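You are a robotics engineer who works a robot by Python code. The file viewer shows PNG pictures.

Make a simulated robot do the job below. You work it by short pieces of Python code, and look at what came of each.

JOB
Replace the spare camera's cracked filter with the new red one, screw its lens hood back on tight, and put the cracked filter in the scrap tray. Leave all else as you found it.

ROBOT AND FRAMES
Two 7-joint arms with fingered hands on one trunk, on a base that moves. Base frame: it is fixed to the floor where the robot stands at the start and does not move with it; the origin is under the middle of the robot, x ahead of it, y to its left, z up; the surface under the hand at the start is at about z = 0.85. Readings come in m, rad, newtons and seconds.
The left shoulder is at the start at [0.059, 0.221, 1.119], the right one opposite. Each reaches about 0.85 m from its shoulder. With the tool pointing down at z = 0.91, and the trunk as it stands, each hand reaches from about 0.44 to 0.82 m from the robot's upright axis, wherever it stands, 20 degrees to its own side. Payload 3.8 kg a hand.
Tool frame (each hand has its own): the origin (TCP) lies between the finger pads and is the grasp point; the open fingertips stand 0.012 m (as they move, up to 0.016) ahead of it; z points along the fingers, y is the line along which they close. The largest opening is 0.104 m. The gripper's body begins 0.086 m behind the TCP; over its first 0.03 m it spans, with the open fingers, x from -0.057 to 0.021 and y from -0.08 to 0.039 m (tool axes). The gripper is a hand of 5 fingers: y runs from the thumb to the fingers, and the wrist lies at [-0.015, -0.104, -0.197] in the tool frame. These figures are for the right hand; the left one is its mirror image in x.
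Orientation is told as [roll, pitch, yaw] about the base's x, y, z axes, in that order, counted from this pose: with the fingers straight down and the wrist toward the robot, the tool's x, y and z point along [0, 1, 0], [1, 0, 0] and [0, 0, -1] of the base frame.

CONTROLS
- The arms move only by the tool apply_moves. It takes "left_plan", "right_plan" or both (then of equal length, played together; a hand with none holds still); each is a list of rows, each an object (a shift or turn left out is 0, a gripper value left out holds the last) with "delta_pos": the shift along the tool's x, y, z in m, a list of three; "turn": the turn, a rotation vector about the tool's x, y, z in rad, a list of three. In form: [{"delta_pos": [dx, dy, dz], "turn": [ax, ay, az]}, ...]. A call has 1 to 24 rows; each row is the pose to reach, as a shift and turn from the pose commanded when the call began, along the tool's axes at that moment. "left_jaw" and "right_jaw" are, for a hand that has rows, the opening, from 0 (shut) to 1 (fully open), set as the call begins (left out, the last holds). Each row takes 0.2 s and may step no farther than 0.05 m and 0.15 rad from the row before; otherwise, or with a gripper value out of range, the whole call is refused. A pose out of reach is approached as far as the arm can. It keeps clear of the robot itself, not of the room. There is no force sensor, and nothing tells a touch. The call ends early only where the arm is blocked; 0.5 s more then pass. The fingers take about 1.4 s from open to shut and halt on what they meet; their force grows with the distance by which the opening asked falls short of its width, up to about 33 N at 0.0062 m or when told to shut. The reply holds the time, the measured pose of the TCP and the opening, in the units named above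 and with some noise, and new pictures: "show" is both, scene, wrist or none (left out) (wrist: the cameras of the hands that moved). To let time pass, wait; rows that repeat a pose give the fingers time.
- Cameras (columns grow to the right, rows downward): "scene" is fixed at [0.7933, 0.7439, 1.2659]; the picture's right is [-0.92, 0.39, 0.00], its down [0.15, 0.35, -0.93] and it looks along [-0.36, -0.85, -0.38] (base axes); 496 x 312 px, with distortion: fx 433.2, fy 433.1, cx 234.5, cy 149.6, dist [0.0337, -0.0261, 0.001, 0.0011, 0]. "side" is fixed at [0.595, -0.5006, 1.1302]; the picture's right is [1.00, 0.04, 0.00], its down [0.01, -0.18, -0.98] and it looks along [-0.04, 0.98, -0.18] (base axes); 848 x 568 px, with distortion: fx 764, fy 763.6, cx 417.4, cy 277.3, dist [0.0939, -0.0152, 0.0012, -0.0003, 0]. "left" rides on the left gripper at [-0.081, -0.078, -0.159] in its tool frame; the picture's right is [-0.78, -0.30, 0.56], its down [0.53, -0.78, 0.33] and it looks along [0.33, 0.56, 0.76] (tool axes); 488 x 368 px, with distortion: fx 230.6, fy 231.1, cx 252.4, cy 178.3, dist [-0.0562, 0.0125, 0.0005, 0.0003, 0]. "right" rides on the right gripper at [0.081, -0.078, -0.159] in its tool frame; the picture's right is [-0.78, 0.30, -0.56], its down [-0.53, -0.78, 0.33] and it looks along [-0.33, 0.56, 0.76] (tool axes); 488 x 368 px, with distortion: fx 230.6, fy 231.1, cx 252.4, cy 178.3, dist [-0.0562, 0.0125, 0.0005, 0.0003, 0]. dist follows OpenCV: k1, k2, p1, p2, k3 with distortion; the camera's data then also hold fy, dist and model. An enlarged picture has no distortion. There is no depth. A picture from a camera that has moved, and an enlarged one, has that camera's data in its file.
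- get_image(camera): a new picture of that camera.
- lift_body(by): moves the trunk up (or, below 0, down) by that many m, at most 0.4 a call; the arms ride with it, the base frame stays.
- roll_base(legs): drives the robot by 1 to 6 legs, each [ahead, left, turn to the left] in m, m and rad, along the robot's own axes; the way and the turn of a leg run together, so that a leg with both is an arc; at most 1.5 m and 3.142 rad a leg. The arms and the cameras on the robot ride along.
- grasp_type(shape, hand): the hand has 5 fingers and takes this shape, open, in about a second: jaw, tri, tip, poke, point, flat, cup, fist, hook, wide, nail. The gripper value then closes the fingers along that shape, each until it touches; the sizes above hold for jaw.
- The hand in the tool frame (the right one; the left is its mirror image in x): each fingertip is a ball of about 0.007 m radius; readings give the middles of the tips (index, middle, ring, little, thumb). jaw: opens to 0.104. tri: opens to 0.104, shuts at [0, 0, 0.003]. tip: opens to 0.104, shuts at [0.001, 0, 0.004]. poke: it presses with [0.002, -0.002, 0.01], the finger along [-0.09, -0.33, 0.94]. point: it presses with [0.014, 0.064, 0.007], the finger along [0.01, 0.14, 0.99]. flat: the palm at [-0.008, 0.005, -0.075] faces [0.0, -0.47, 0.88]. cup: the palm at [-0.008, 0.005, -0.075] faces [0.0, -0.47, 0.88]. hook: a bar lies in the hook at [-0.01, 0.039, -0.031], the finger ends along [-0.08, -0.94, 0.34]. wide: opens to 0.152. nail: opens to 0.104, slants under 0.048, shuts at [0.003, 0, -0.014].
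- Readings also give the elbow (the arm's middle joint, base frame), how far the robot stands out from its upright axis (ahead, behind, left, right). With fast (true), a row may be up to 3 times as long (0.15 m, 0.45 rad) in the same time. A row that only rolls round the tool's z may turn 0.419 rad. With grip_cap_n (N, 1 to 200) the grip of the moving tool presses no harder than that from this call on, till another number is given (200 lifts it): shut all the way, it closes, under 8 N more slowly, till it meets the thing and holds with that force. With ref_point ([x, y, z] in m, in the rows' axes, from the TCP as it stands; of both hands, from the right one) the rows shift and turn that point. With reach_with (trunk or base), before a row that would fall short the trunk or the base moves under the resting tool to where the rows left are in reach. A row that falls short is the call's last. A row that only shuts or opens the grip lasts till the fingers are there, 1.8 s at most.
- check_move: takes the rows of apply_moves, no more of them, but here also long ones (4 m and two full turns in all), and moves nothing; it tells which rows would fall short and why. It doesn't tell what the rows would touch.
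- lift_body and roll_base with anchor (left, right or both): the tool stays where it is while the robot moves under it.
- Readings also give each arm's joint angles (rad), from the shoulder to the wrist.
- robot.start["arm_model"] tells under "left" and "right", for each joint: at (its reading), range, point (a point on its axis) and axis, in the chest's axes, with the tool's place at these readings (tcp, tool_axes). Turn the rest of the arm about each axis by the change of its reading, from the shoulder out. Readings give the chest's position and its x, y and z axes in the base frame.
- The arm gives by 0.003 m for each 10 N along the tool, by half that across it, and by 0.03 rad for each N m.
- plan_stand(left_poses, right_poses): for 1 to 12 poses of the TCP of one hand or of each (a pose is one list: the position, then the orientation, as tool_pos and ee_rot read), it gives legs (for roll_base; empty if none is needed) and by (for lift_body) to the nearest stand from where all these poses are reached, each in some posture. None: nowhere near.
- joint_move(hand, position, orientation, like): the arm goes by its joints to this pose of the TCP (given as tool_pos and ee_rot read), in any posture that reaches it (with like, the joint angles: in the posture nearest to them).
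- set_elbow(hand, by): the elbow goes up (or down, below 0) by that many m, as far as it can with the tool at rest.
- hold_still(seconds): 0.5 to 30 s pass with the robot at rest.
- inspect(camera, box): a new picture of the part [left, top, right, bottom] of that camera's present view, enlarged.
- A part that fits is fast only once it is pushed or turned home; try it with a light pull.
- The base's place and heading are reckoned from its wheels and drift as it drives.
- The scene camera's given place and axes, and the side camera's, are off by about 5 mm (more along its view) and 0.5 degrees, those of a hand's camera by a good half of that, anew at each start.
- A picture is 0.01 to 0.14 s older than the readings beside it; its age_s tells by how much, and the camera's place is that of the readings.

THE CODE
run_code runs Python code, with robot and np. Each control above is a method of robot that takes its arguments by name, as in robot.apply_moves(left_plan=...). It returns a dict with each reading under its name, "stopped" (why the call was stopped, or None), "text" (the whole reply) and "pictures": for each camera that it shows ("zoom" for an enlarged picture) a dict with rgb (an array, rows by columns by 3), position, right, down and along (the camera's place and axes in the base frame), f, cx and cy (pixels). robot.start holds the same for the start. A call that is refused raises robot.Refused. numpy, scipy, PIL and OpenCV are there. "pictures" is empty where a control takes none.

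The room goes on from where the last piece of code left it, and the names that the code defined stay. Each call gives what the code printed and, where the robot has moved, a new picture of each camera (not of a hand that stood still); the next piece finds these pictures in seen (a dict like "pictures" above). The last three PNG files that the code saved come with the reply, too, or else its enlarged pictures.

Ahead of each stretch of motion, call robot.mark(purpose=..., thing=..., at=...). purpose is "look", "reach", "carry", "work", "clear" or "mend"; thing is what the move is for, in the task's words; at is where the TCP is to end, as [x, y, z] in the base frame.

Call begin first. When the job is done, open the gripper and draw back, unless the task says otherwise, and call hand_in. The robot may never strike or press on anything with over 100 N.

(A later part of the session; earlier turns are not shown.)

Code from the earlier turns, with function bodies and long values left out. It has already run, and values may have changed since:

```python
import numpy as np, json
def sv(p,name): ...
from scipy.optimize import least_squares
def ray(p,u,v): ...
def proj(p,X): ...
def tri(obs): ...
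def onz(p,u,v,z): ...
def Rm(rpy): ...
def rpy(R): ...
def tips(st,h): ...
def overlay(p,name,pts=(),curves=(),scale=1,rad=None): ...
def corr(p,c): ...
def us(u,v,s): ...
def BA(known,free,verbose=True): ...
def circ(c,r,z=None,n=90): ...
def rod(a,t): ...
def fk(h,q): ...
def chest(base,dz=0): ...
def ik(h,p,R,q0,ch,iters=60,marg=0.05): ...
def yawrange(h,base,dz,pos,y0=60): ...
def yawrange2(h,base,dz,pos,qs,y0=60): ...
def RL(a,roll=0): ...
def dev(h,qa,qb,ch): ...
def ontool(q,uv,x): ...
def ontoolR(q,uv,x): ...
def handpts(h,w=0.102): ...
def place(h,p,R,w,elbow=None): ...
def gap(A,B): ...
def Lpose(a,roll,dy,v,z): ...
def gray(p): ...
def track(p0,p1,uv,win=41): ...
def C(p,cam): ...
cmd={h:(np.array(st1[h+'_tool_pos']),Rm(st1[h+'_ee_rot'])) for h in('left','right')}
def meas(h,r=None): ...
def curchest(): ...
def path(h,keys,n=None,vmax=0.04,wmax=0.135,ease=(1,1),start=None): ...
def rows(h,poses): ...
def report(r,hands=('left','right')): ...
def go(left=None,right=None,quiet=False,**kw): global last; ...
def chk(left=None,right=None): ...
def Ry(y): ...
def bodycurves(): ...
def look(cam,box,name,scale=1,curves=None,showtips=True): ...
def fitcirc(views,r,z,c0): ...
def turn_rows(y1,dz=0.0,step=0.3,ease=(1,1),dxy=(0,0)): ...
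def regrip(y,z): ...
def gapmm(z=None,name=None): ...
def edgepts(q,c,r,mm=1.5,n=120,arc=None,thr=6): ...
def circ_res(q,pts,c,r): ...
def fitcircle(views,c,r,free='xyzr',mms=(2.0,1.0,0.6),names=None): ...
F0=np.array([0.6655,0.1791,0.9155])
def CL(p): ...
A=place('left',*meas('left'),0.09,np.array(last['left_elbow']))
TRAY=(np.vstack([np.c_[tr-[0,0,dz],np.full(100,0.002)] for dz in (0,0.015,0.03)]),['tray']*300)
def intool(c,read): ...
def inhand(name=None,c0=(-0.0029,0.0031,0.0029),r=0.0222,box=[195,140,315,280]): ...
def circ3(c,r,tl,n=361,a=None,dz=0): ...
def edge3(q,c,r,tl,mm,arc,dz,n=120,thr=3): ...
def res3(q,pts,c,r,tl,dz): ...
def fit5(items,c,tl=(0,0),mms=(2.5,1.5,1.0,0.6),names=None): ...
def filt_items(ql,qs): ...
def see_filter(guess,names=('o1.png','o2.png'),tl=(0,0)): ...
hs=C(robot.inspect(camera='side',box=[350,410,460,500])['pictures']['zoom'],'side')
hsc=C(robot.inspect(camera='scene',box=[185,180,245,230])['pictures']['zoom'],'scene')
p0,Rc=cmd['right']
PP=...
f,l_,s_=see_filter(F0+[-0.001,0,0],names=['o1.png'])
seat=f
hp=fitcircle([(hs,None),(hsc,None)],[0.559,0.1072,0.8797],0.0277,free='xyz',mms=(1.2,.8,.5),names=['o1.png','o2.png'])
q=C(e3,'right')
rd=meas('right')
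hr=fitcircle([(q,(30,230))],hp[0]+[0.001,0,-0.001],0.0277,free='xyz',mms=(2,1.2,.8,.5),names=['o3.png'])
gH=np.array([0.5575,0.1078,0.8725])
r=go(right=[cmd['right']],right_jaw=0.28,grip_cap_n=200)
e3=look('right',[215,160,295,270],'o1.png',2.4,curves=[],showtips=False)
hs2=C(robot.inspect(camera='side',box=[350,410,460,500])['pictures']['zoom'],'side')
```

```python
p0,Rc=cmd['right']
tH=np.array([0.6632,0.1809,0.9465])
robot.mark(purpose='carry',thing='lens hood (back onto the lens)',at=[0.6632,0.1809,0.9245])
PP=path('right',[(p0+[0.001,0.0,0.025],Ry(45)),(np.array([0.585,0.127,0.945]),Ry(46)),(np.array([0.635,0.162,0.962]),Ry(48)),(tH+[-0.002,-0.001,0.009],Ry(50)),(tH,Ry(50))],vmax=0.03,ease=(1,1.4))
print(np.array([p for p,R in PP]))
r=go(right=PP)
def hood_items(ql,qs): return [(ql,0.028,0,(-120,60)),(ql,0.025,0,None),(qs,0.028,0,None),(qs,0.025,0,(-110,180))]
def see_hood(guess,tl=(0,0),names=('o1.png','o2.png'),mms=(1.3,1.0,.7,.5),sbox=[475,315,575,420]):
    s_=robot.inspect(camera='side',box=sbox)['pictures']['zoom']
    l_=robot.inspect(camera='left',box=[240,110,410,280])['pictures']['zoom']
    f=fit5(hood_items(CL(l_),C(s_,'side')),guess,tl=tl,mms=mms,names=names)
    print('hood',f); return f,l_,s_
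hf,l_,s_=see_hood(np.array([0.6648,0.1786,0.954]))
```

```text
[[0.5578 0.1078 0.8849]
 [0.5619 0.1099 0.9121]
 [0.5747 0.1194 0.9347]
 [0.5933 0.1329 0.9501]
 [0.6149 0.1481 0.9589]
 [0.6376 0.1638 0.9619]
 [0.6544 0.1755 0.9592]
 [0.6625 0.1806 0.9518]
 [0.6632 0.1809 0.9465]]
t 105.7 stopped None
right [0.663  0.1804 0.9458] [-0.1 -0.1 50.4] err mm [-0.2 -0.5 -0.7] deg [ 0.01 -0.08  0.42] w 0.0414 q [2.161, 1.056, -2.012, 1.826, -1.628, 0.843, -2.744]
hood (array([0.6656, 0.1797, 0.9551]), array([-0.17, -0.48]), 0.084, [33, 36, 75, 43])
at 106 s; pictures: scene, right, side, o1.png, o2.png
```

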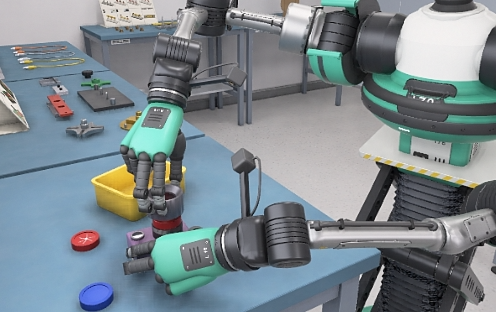

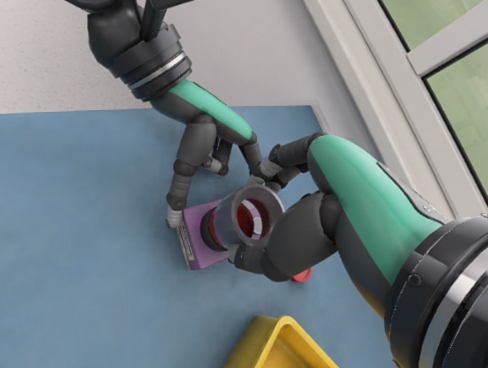

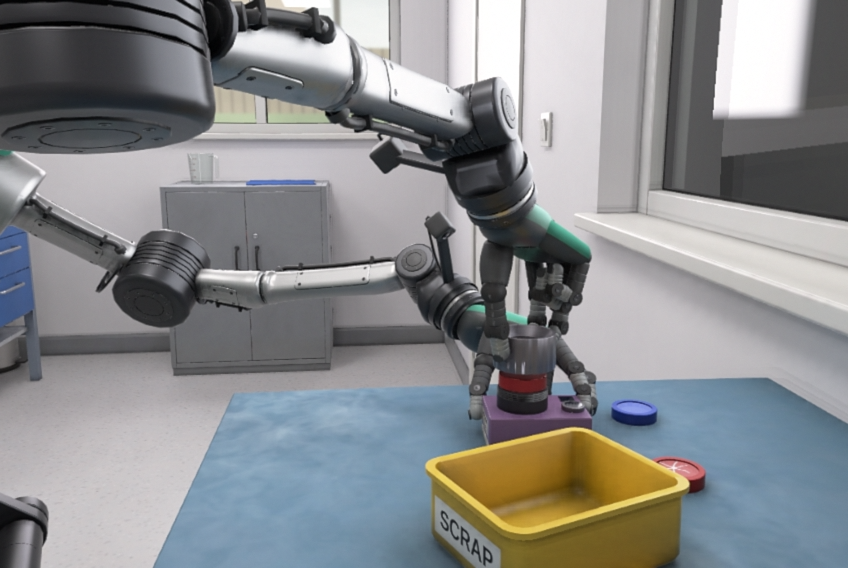

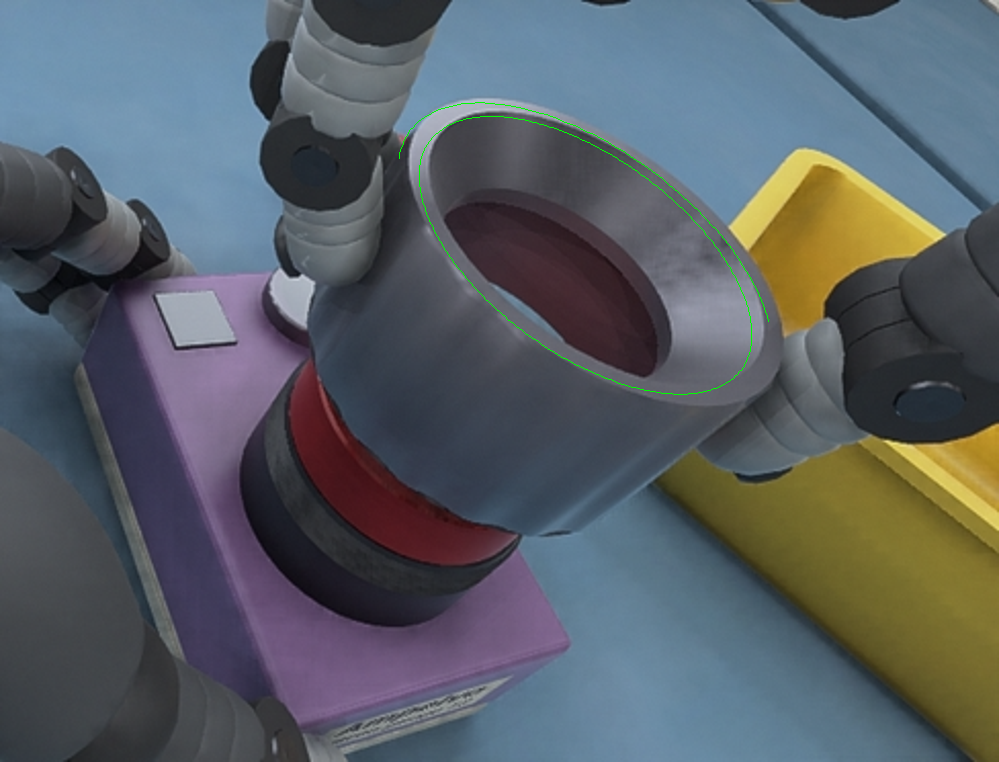

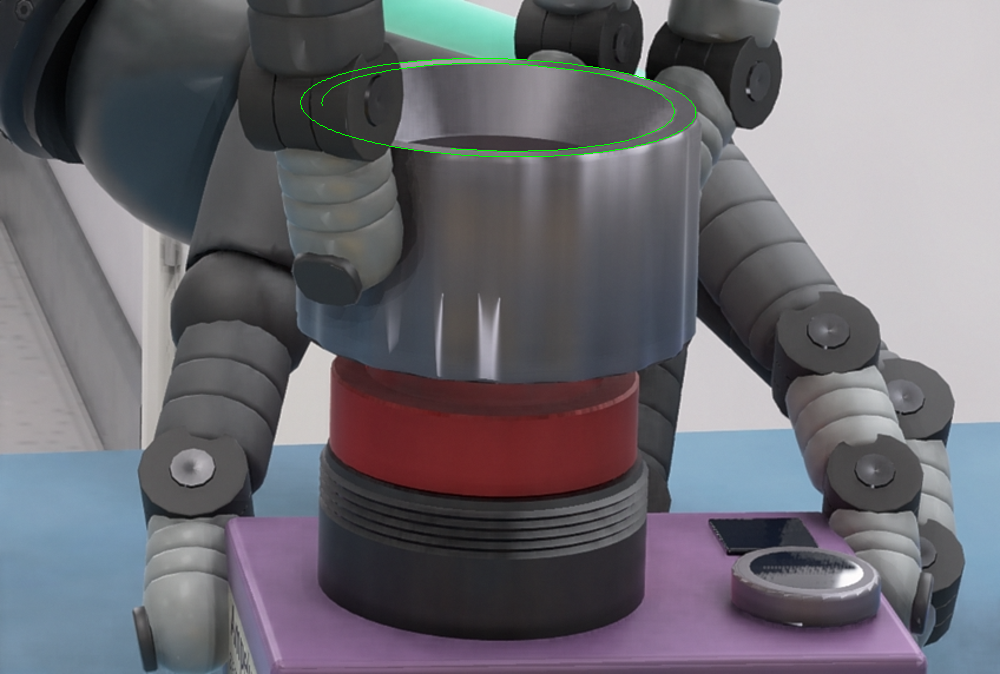

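```python
ql,qs=CL(l_),C(s_,'side')
k=1000/488; ks=1000/848
man=[(ql,0.028,[us(*p,k) for p in [(487,98),(781,335),(702,405),(409,160),(600,130),(700,204),(750,262),(755,394),(440,108)]]),
     (ql,0.0249,[us(*p,k) for p in [(492,111),(764,330),(690,393),(422,172),(480,290),(600,372)]]),
     (qs,0.028,[us(*p,ks) for p in [(500,59),(698,113),(520,156),(600,151),(620,71),(420,148)]])]
def fman(x): return np.concatenate([res3(q,np.array(pts),x[:3],r,x[3:]/0.02,0) for q,r,pts in man]+[x[3:]/0.02/0.02*0.2])
s=least_squares(fman,np.r_[0.666,0.178,0.955,0,0],x_scale=.001); print(s.x[:3],np.degrees(s.x[3:]/0.02),s.fun.round(2))
def hood_items(ql,qs): return [(ql,0.028,0,(-170,20)),(ql,0.0249,0,None),(qs,0.028,0,(-120,120)),(qs,0.0249,0,(-120,120))]
hf=fit5(hood_items(ql,qs),s.x[:3],tl=s.x[3:]/0.02,mms=(.8,.5,.4),names=['o1.png','o2.png']); print(hf, hf[0]-seat[0])
```

```text
[0.6658 0.1786 0.9555] [-0.8281 -0.7333] [-0.23 -0.3   0.87  0.53 -0.07  0.3   0.11  0.14 -0.14 -0.38 -0.78 -0.43 -0.54 -0.6  -0.32 -0.12  0.12 -0.32 -0.24 -0.08 -0.02 -0.14 -0.13]
(array([0.6661, 0.1777, 0.9557]), array([-0.42, -0.13]), 0.088, [57, 90, 42, 50]) [ 0.0011 -0.0007  0.0398]
at 106 s; pictures: o1.png, o2.png
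```

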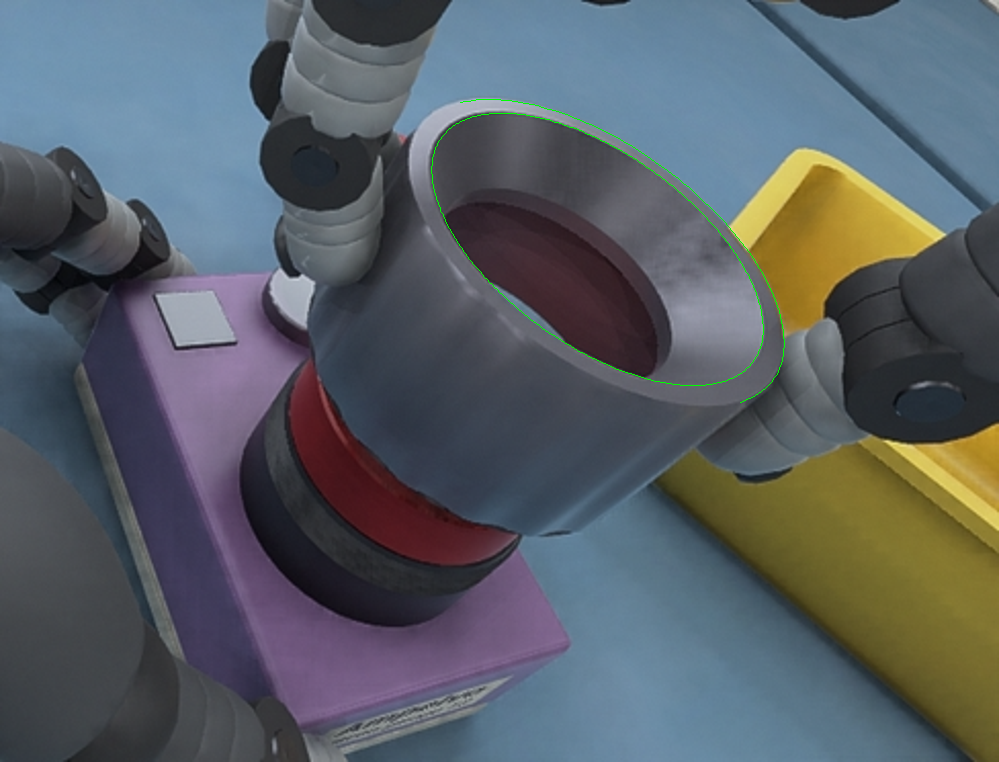

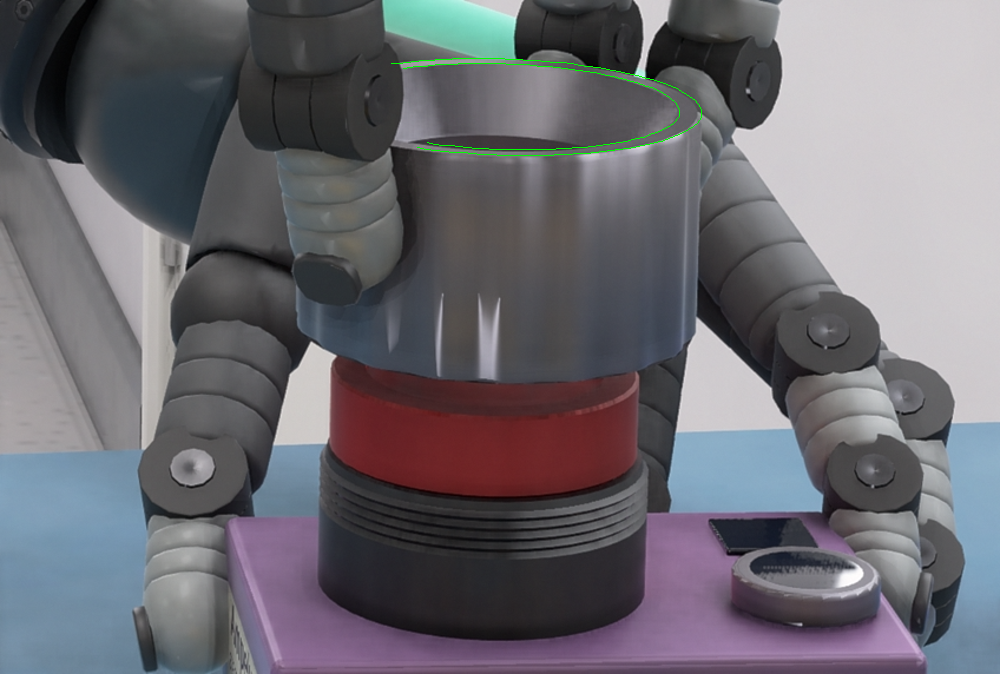

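```python
p0,Rc=cmd['right']
d=np.array([-0.0011,0.0006,0])
r=go(right=[(p0+d+[0,0,-0.004],Rc),(p0+d+[0,0,-0.011],Rc),(p0+d+[0,0,-0.017],Rc)])
hf,l_,s_=see_hood(np.array([0.665,0.1784,0.9387]),mms=(1.2,.8,.5,.4)); print(hf[0]-seat[0])
print(gapmm(name='o3.png'))
```

```text
t 106.7 stopped None
right [0.6628 0.1821 0.9289] [-0.1 -0.1 50.4] err mm [ 0.7  0.6 -0.6] deg [ 0.01 -0.08  0.42] w 0.0409 q [2.131, 1.052, -2.021, 1.827, -1.663, 0.812, -2.723]
hood (array([0.6657, 0.179 , 0.9394]), array([-0.25, -0.47]), 0.069, [56, 85, 49, 56])
[0.0008 0.0006 0.0235]
(21.17, 533.3)
at 107 s; pictures: scene, right, side, o1.png, o2.png, o3.png
```

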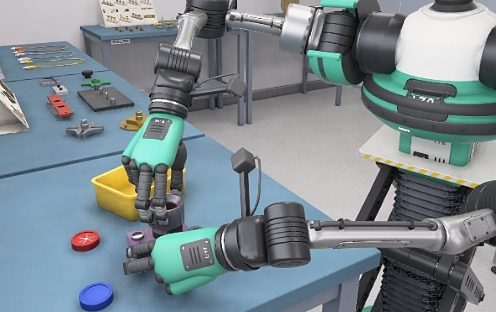

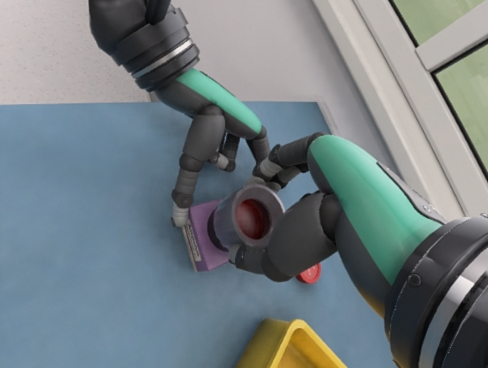

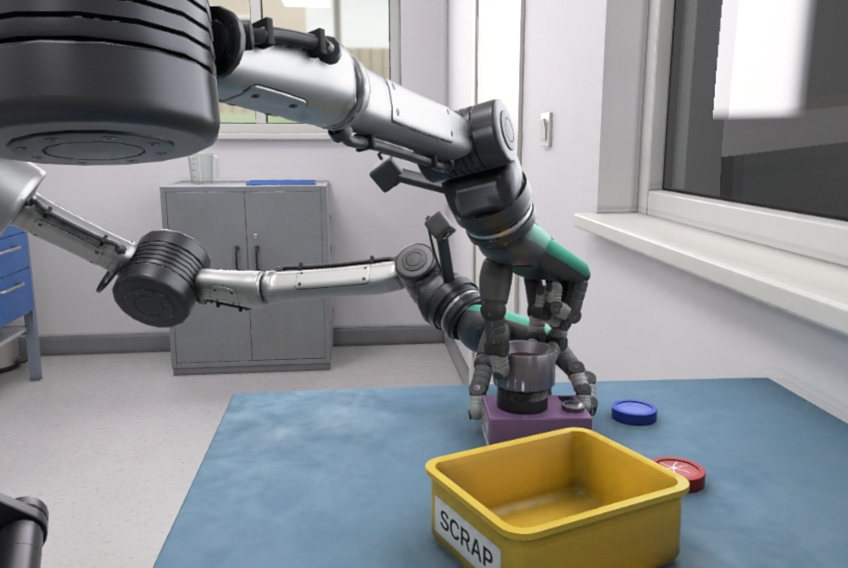

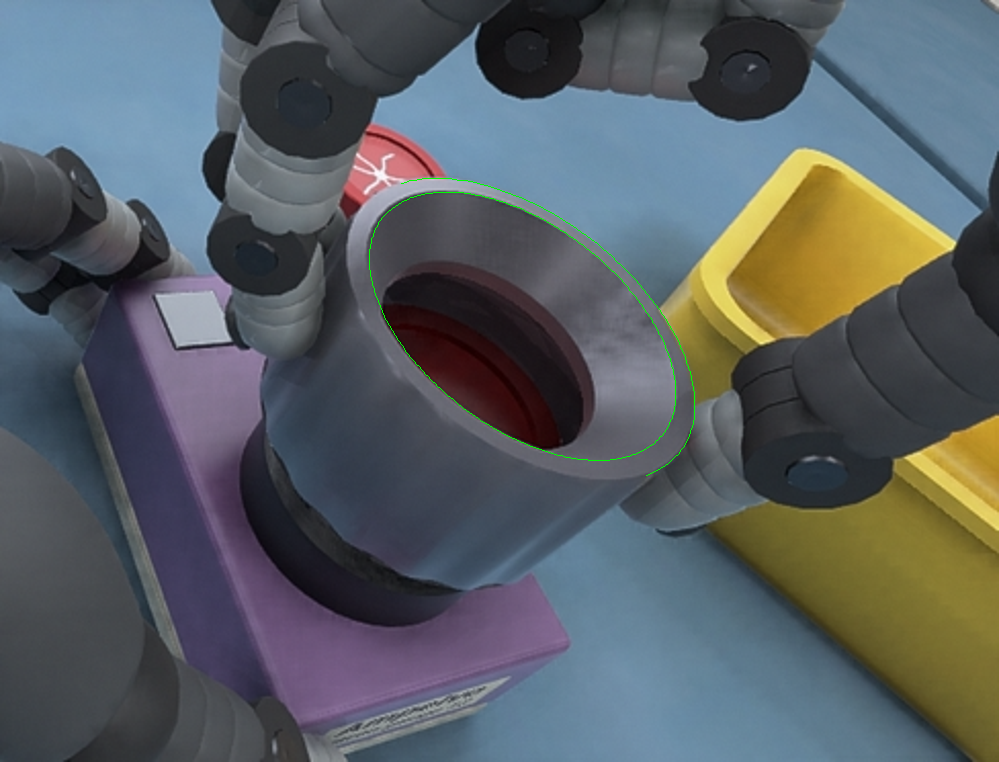

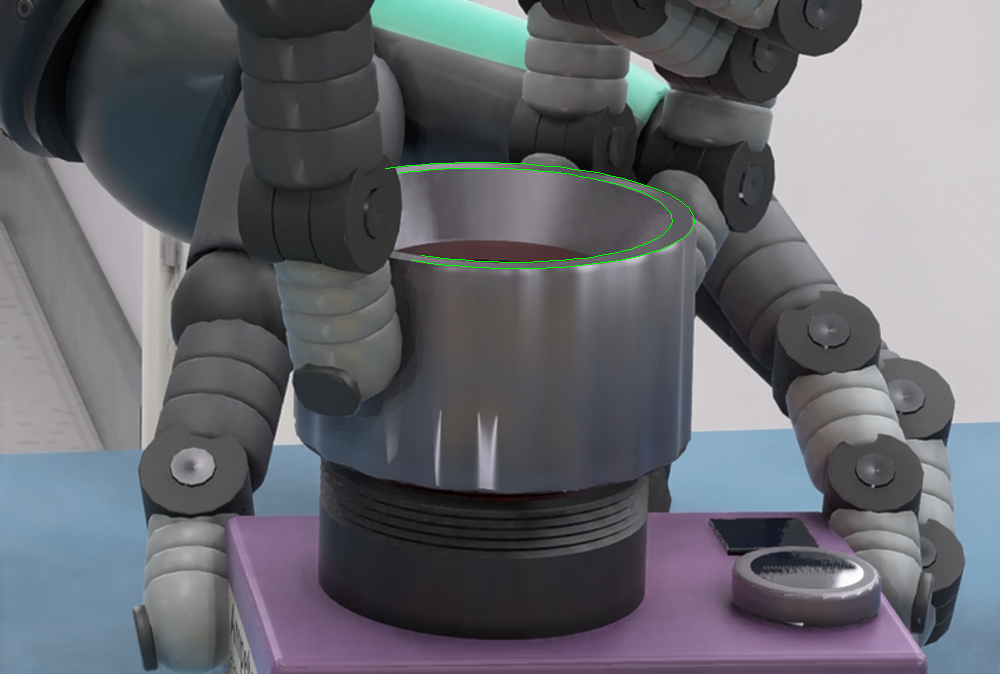

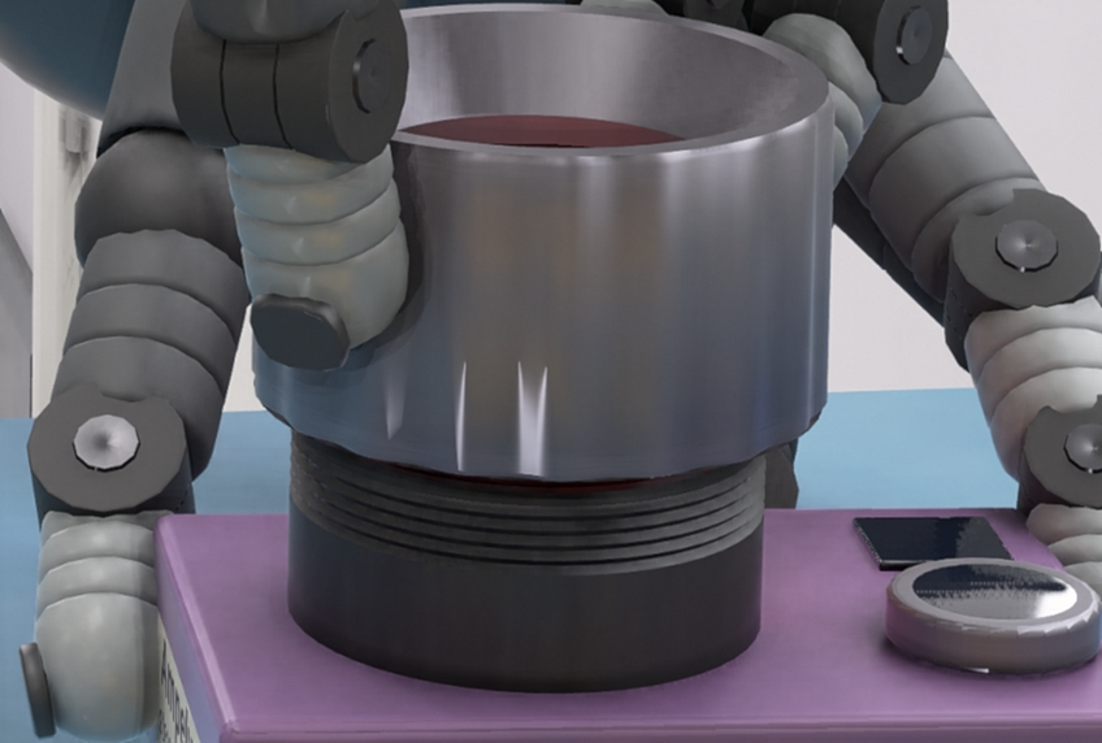

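```python
p0,Rc=cmd['right']
d=np.array([-0.0007,-0.0005,0])
r=go(right=[(p0+d+[0,0,-0.002],Rc),(p0+d+[0,0,-0.0055],Rc),(p0+d+[0,0,-0.008],Rc)])
hf,l_,s_=see_hood(np.array([0.665,0.1784,0.9325]),mms=(1.2,.8,.5,.4),names=['o1.png']); print(hf[0]-seat[0])
print(gapmm(name='o3.png'),cmd['right'][0])
```

```text
t 107.7 stopped None
right [0.6607 0.1803 0.9238] [-0.1 -0.1 50.4] err mm [-0.7 -0.7  2.3] deg [ 0.05 -0.12  0.42] w 0.0409 q [2.119, 1.059, -2.026, 1.834, -1.681, 0.798, -2.714]
hood (array([0.6651, 0.1783, 0.9326]), array([-0.14, -0.24]), 0.072, [57, 85, 38, 40])
[ 0.0001 -0.0001  0.0167]
(14.52, 536.7) [0.6614 0.181  0.9215]
at 108 s; pictures: scene, right, side, o1.png, o3.png
```

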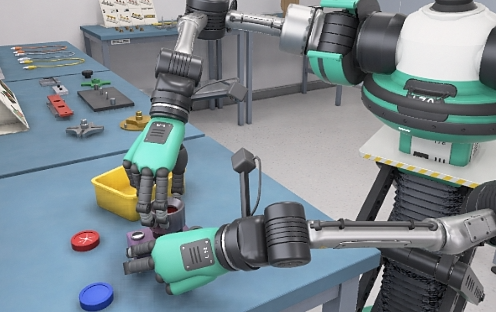

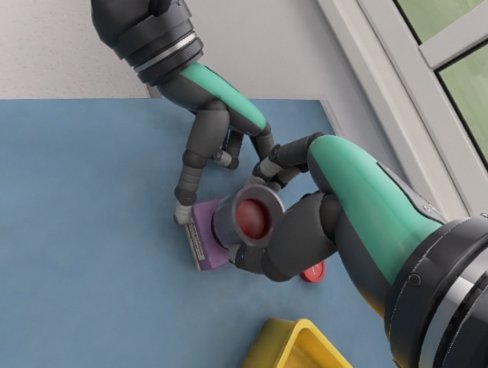

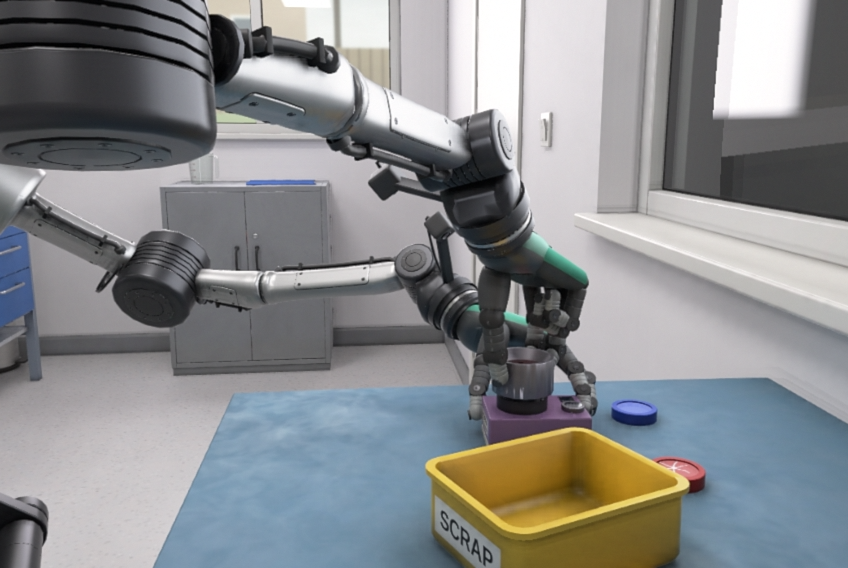

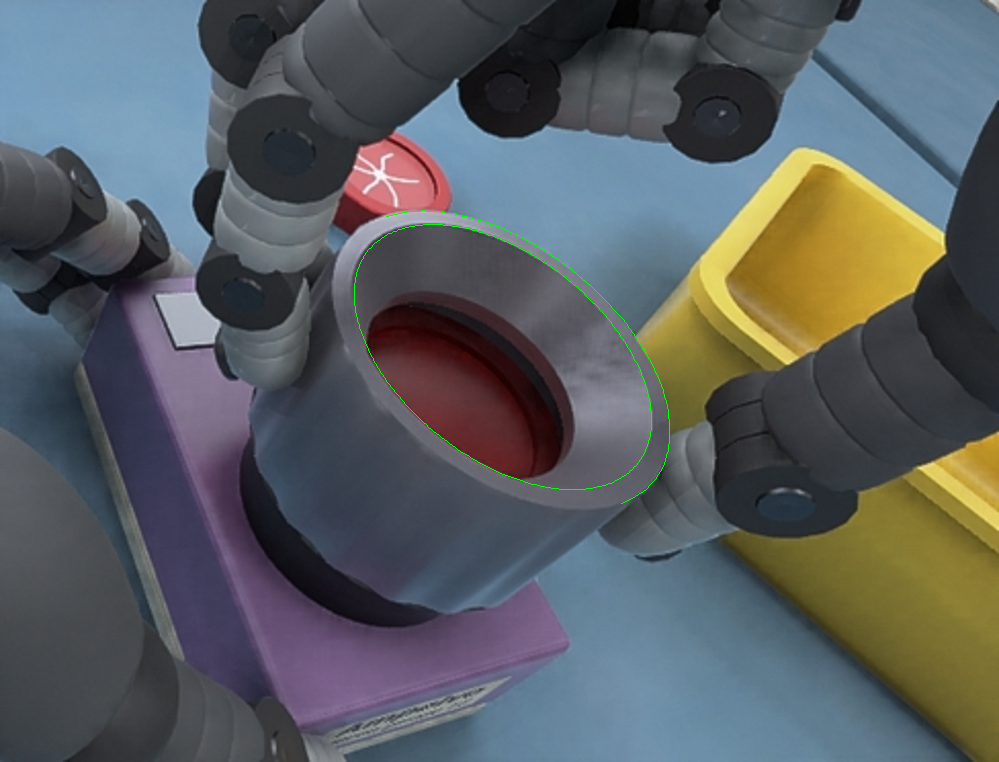

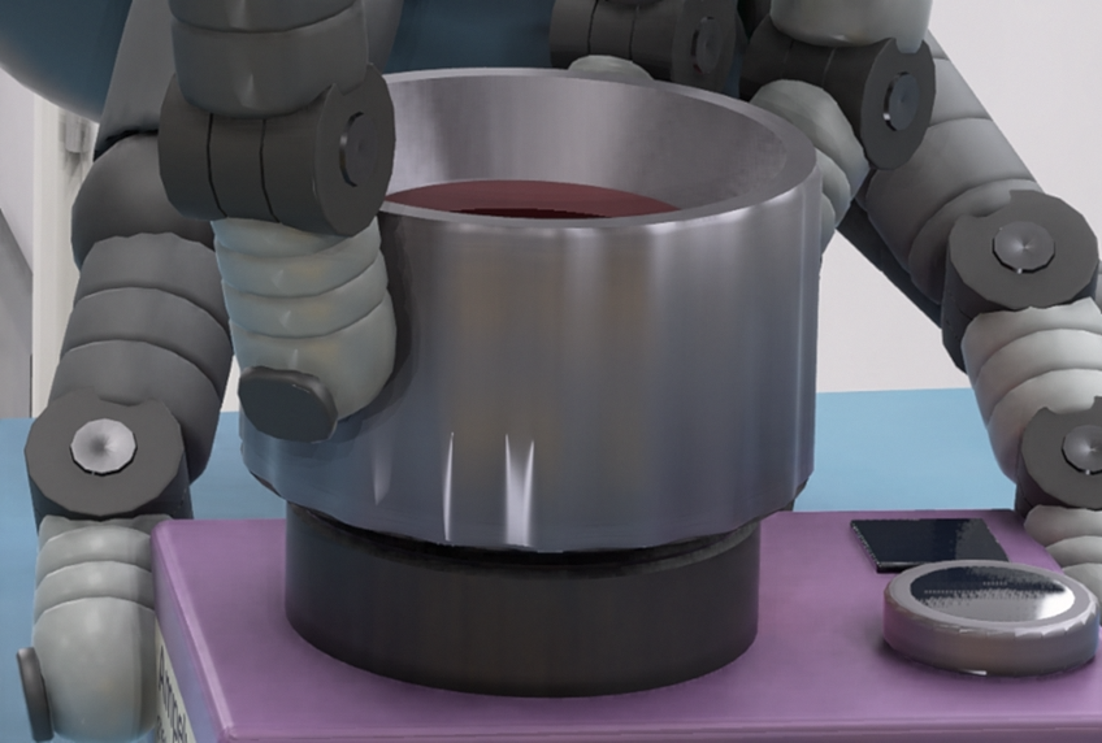

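```python
AX=np.array([0.6635,0.1815])
def screw_rows(y1,dz,step=0.3,ease=(1,1),ax=None):
    ax=AX if ax is None else ax
    p0,Rc=cmd['right']; out=[]
    for p,R in turn_rows(y1,dz,step,ease):
        Q=R@Rc.T; c=np.r_[ax,0]; e=np.r_[p0[:2]-ax,0]
        out.append((c+Q@e+[0,0,p[2]],R))
    return out
robot.mark(purpose='work',thing='lens hood (screw on)',at=[float(AX[0]),float(AX[1]),0.921])
r=go(right=screw_rows(-100,-0.0007,step=0.28)); on=150
print(on,gapmm(name='o1.png')); report(r,['left'])
l_=robot.inspect(camera='left',box=[240,110,410,280])['pictures']['zoom']; overlay(l_,'o2.png',scale=2)
```

```text
t 110.3 stopped None
right [0.6662 0.1799 0.9248] [  0.2  -0.1 -99.8] err mm [ 1.1 -3.1  4. ] deg [-0.14 -0.15  0.19] w 0.0405 q [1.986, 0.297, -2.054, 0.993, -1.368, 1.977, -0.365]
150 (13.97, 529.7)
t 110.3 stopped None
left [0.6763 0.2081 0.873 ] [-54.9  -0.5   2.2] err mm [-0.1  3.4 -0.5] deg [ 0.13 -0.45 -0.07] w 0.0874 q [1.082, -0.023, -0.813, 0.991, 1.325, -0.813, 0.339]
at 110 s; pictures: scene, right, side, o1.png, o2.png
```

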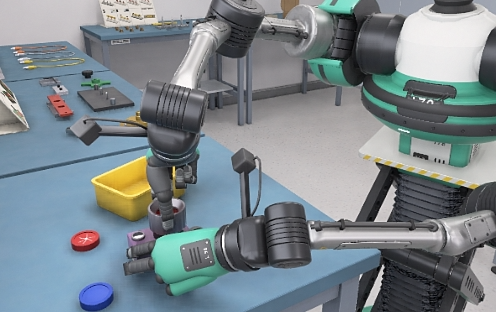

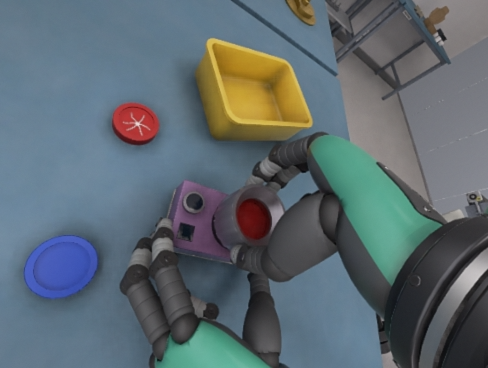

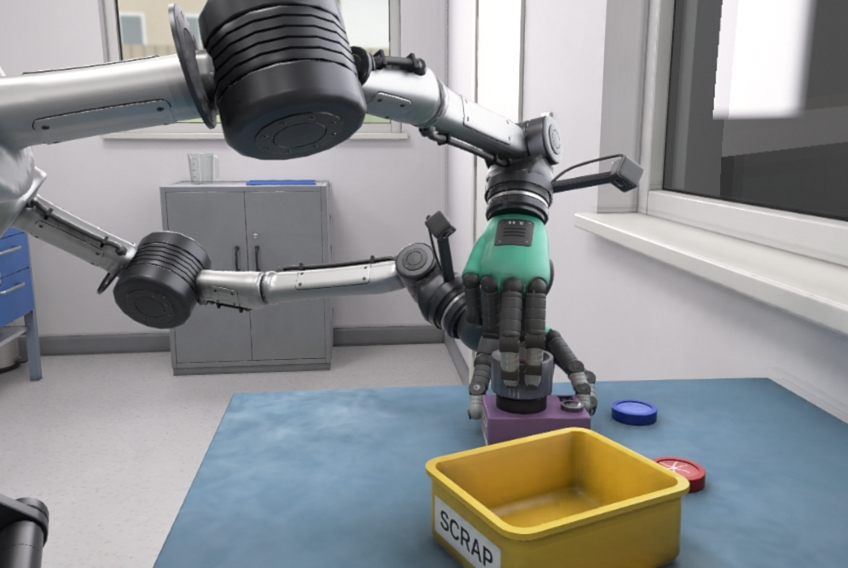

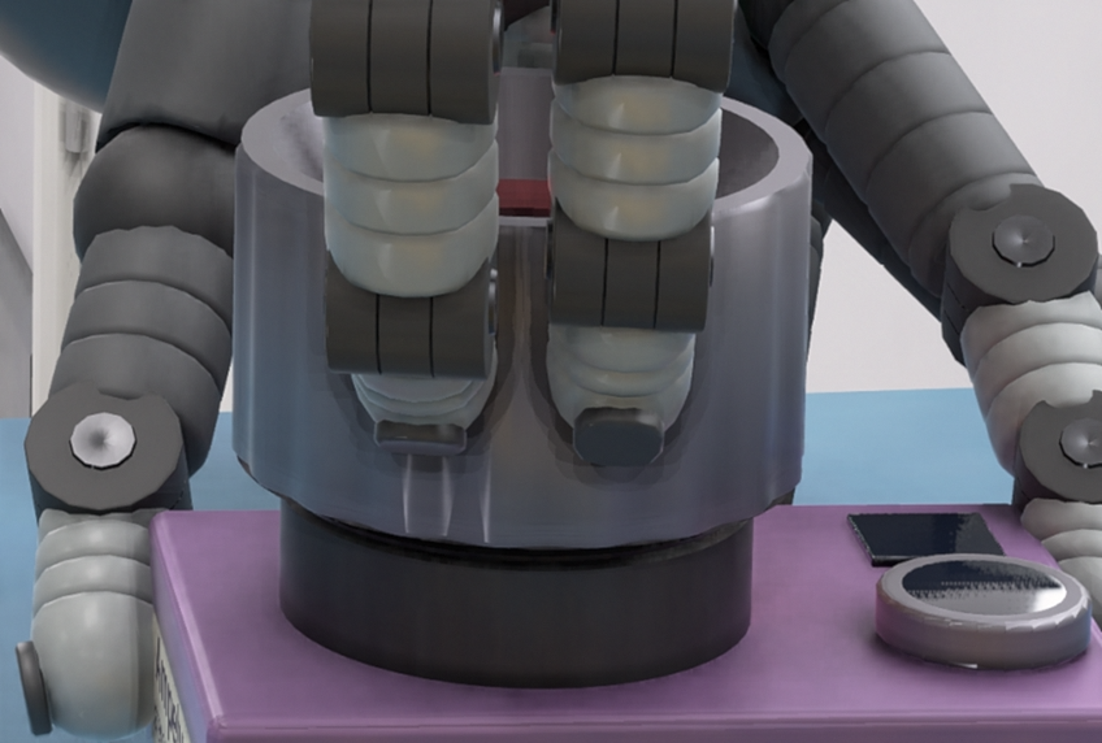

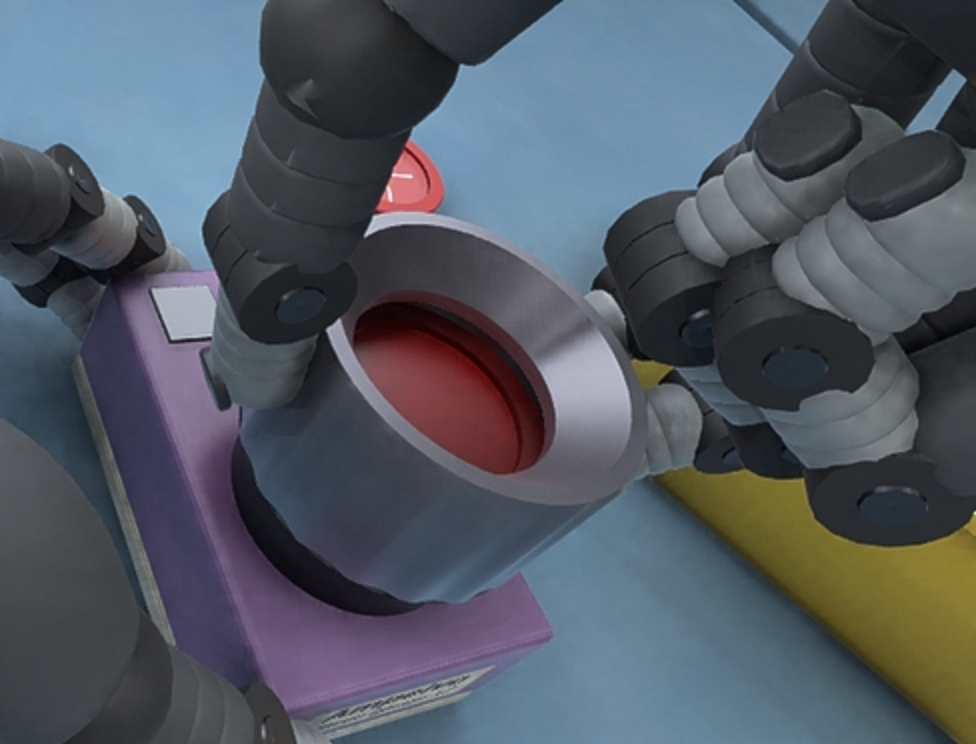

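```python
AX=np.array([0.6637,0.1809])
def regrip2(y,z):
    p0=cmd['right'][0]
    go(right=[cmd['right']]+turn_rows(y,z-p0[2],step=0.38,dxy=AX-p0[:2]),right_jaw=0.67,quiet=True)
    return go(right=[cmd['right']],right_jaw=0.28,quiet=True)
g1=(13.97,0)
for k in range(3):
    r=regrip2(50,0.9235-on/360*0.0015)
    g0=gapmm()
    if abs(g0[0]-g1[0])>0.3: print('changed on regrip',g0,g1); gapmm(name='o1.png'); break
    r=go(right=screw_rows(-100,-0.0012,step=0.33)); on+=150
    g1=gapmm(name='o1.png'); print(on,g0,g1,r['left_tool_pos'],r['left_grip_width'])
    if r['stopped'] or abs(g1[0]-g0[0]+0.6)>0.25: break
l_=robot.inspect(camera='left',box=[240,110,410,280])['pictures']['zoom']; overlay(l_,'o2.png',scale=2)
```

```text
t 117.3 stopped None
right [0.6627 0.1788 0.9239] [  0.2   0.  -99.9] err mm [-1.  -2.1  2.2] deg [-0.03 -0.17  0.08] w 0.0411 q [2.009, 0.298, -2.089, 1.016, -1.335, 1.96, -0.356]
300 (14.06, 534.0) (13.37, 533.5) [0.676, 0.2051, 0.8725] 0.0875
t 124.6 stopped None
right [0.6631 0.179  0.924 ] [ -0.3   0.  -99.8] err mm [-0.6 -1.9  3. ] deg [0.06 0.34 0.19] w 0.0409 q [2.005, 0.291, -2.1, 1.004, -1.325, 1.958, -0.368]
450 (13.39, 535.3) (12.84, 534.5) [0.6759, 0.2046, 0.8728] 0.0872
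t 131.8 stopped None
right [0.6638 0.1799 0.9217] [ -0.1  -0.1 -99.9] err mm [ 0.1 -1.   1.3] deg [-0.05  0.07  0.13] w 0.04 q [1.981, 0.305, -2.044, 1.007, -1.372, 1.977, -0.356]
600 (12.8, 534.1) (12.17, 532.5) [0.6759, 0.205, 0.8729] 0.0874
at 132 s; pictures: scene, side, o1.png, o2.png
```

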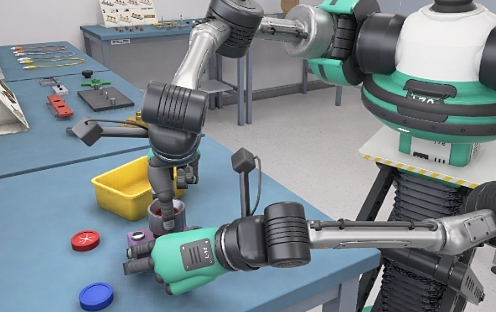

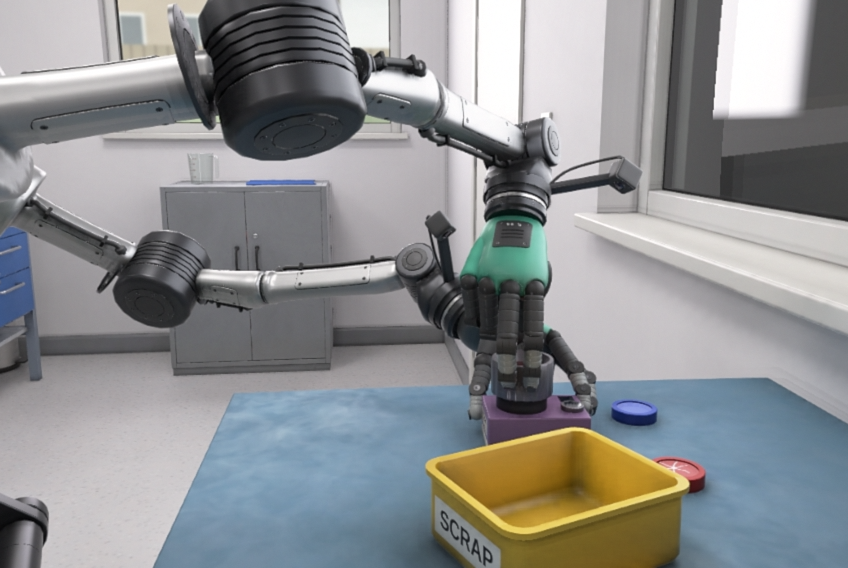

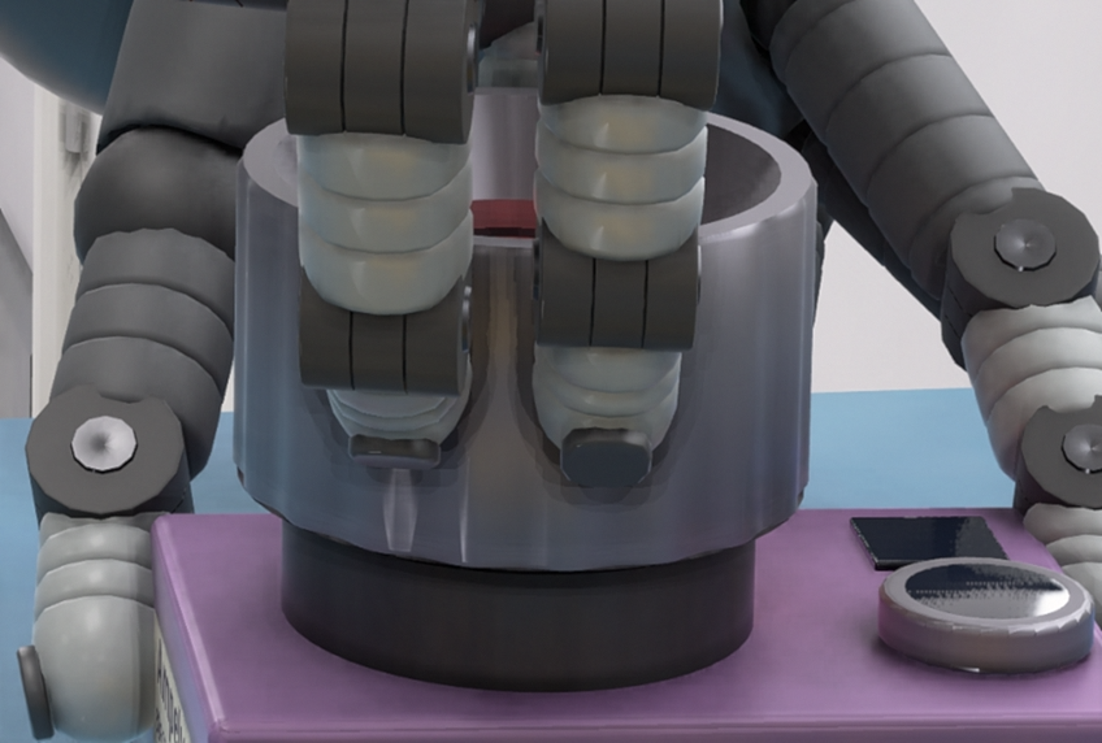

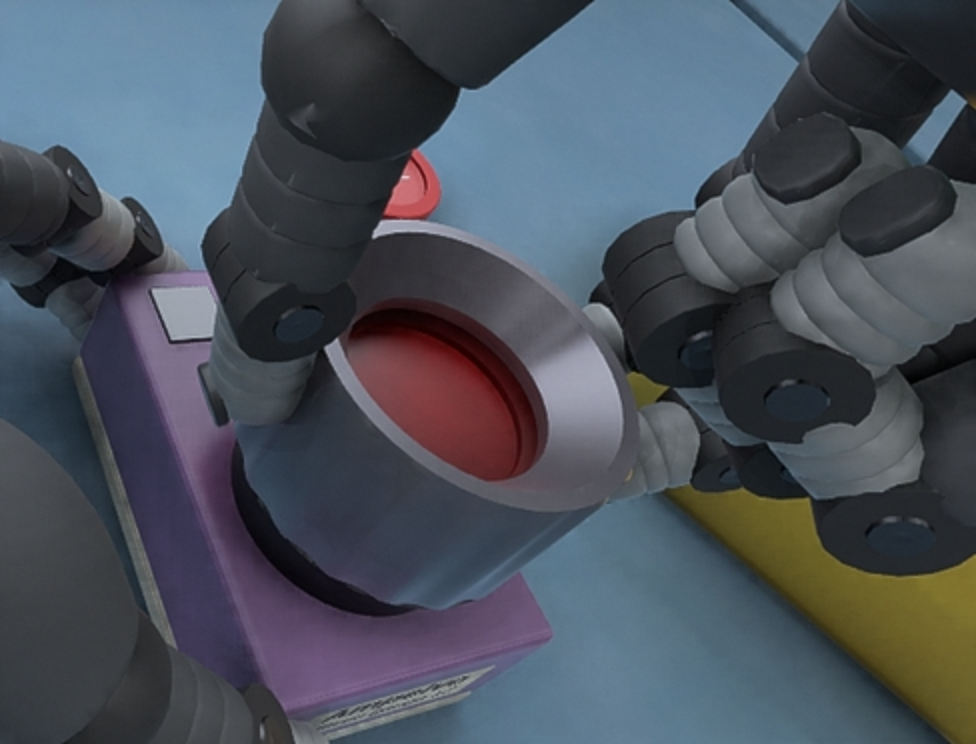

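```python
for y1 in (-100,-100,-80):
    r=regrip2(50,0.9235-on/360*0.0015)
    g0=gapmm()
    if abs(g0[0]-g1[0])>0.3: print('changed on regrip',g0,g1); gapmm(name='o1.png'); break
    r=go(right=screw_rows(y1,-0.0010,step=0.33)); on+=50-y1
    g1=gapmm(name='o1.png'); print(on,g0,g1,r['left_tool_pos'],r['left_ee_rot'],r['left_grip_width'])
    if r['stopped'] or abs(g1[0]-g0[0]+0.6*(50-y1)/150)>0.25: break
l_=robot.inspect(camera='left',box=[240,110,410,280])['pictures']['zoom']; overlay(l_,'o2.png',scale=2)
```

```text
t 138.9 stopped None
right [0.6637 0.1799 0.9214] [  -0.1    0.  -100. ] err mm [ 0.  -1.   1.4] deg [0.02 0.11 0.02] w 0.0407 q [2.016, 0.304, -2.087, 1.021, -1.33, 1.963, -0.356]
750 (12.21, 533.2) (11.55, 532.2) [0.6757, 0.2059, 0.8734] [-0.96, -0.009, 0.047] 0.0874
t 146.1 stopped None
right [0.6631 0.1795 0.9216] [   0.1   -0.1 -100. ] err mm [-0.6 -1.4  2.2] deg [-0.08 -0.1  -0.04] w 0.0417 q [2.011, 0.298, -2.091, 1.018, -1.332, 1.96, -0.354]
900 (11.64, 535.0) (10.98, 530.5) [0.6775, 0.2059, 0.8726] [-0.959, -0.007, 0.044] 0.0879
t 153.0 stopped None
right [0.6641 0.1797 0.9196] [ -0.1  -0.1 -79.9] err mm [ 0.4 -1.2  0.9] deg [-0.08  0.1   0.07] w 0.0405 q [2.025, 0.387, -2.042, 1.236, -1.531, 1.887, -0.56]
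1030 (10.95, 535.4) (10.46, 533.6) [0.676, 0.2061, 0.872] [-0.958, -0.004, 0.043] 0.0879
at 153 s; pictures: scene, right, side, o1.png, o2.png
```

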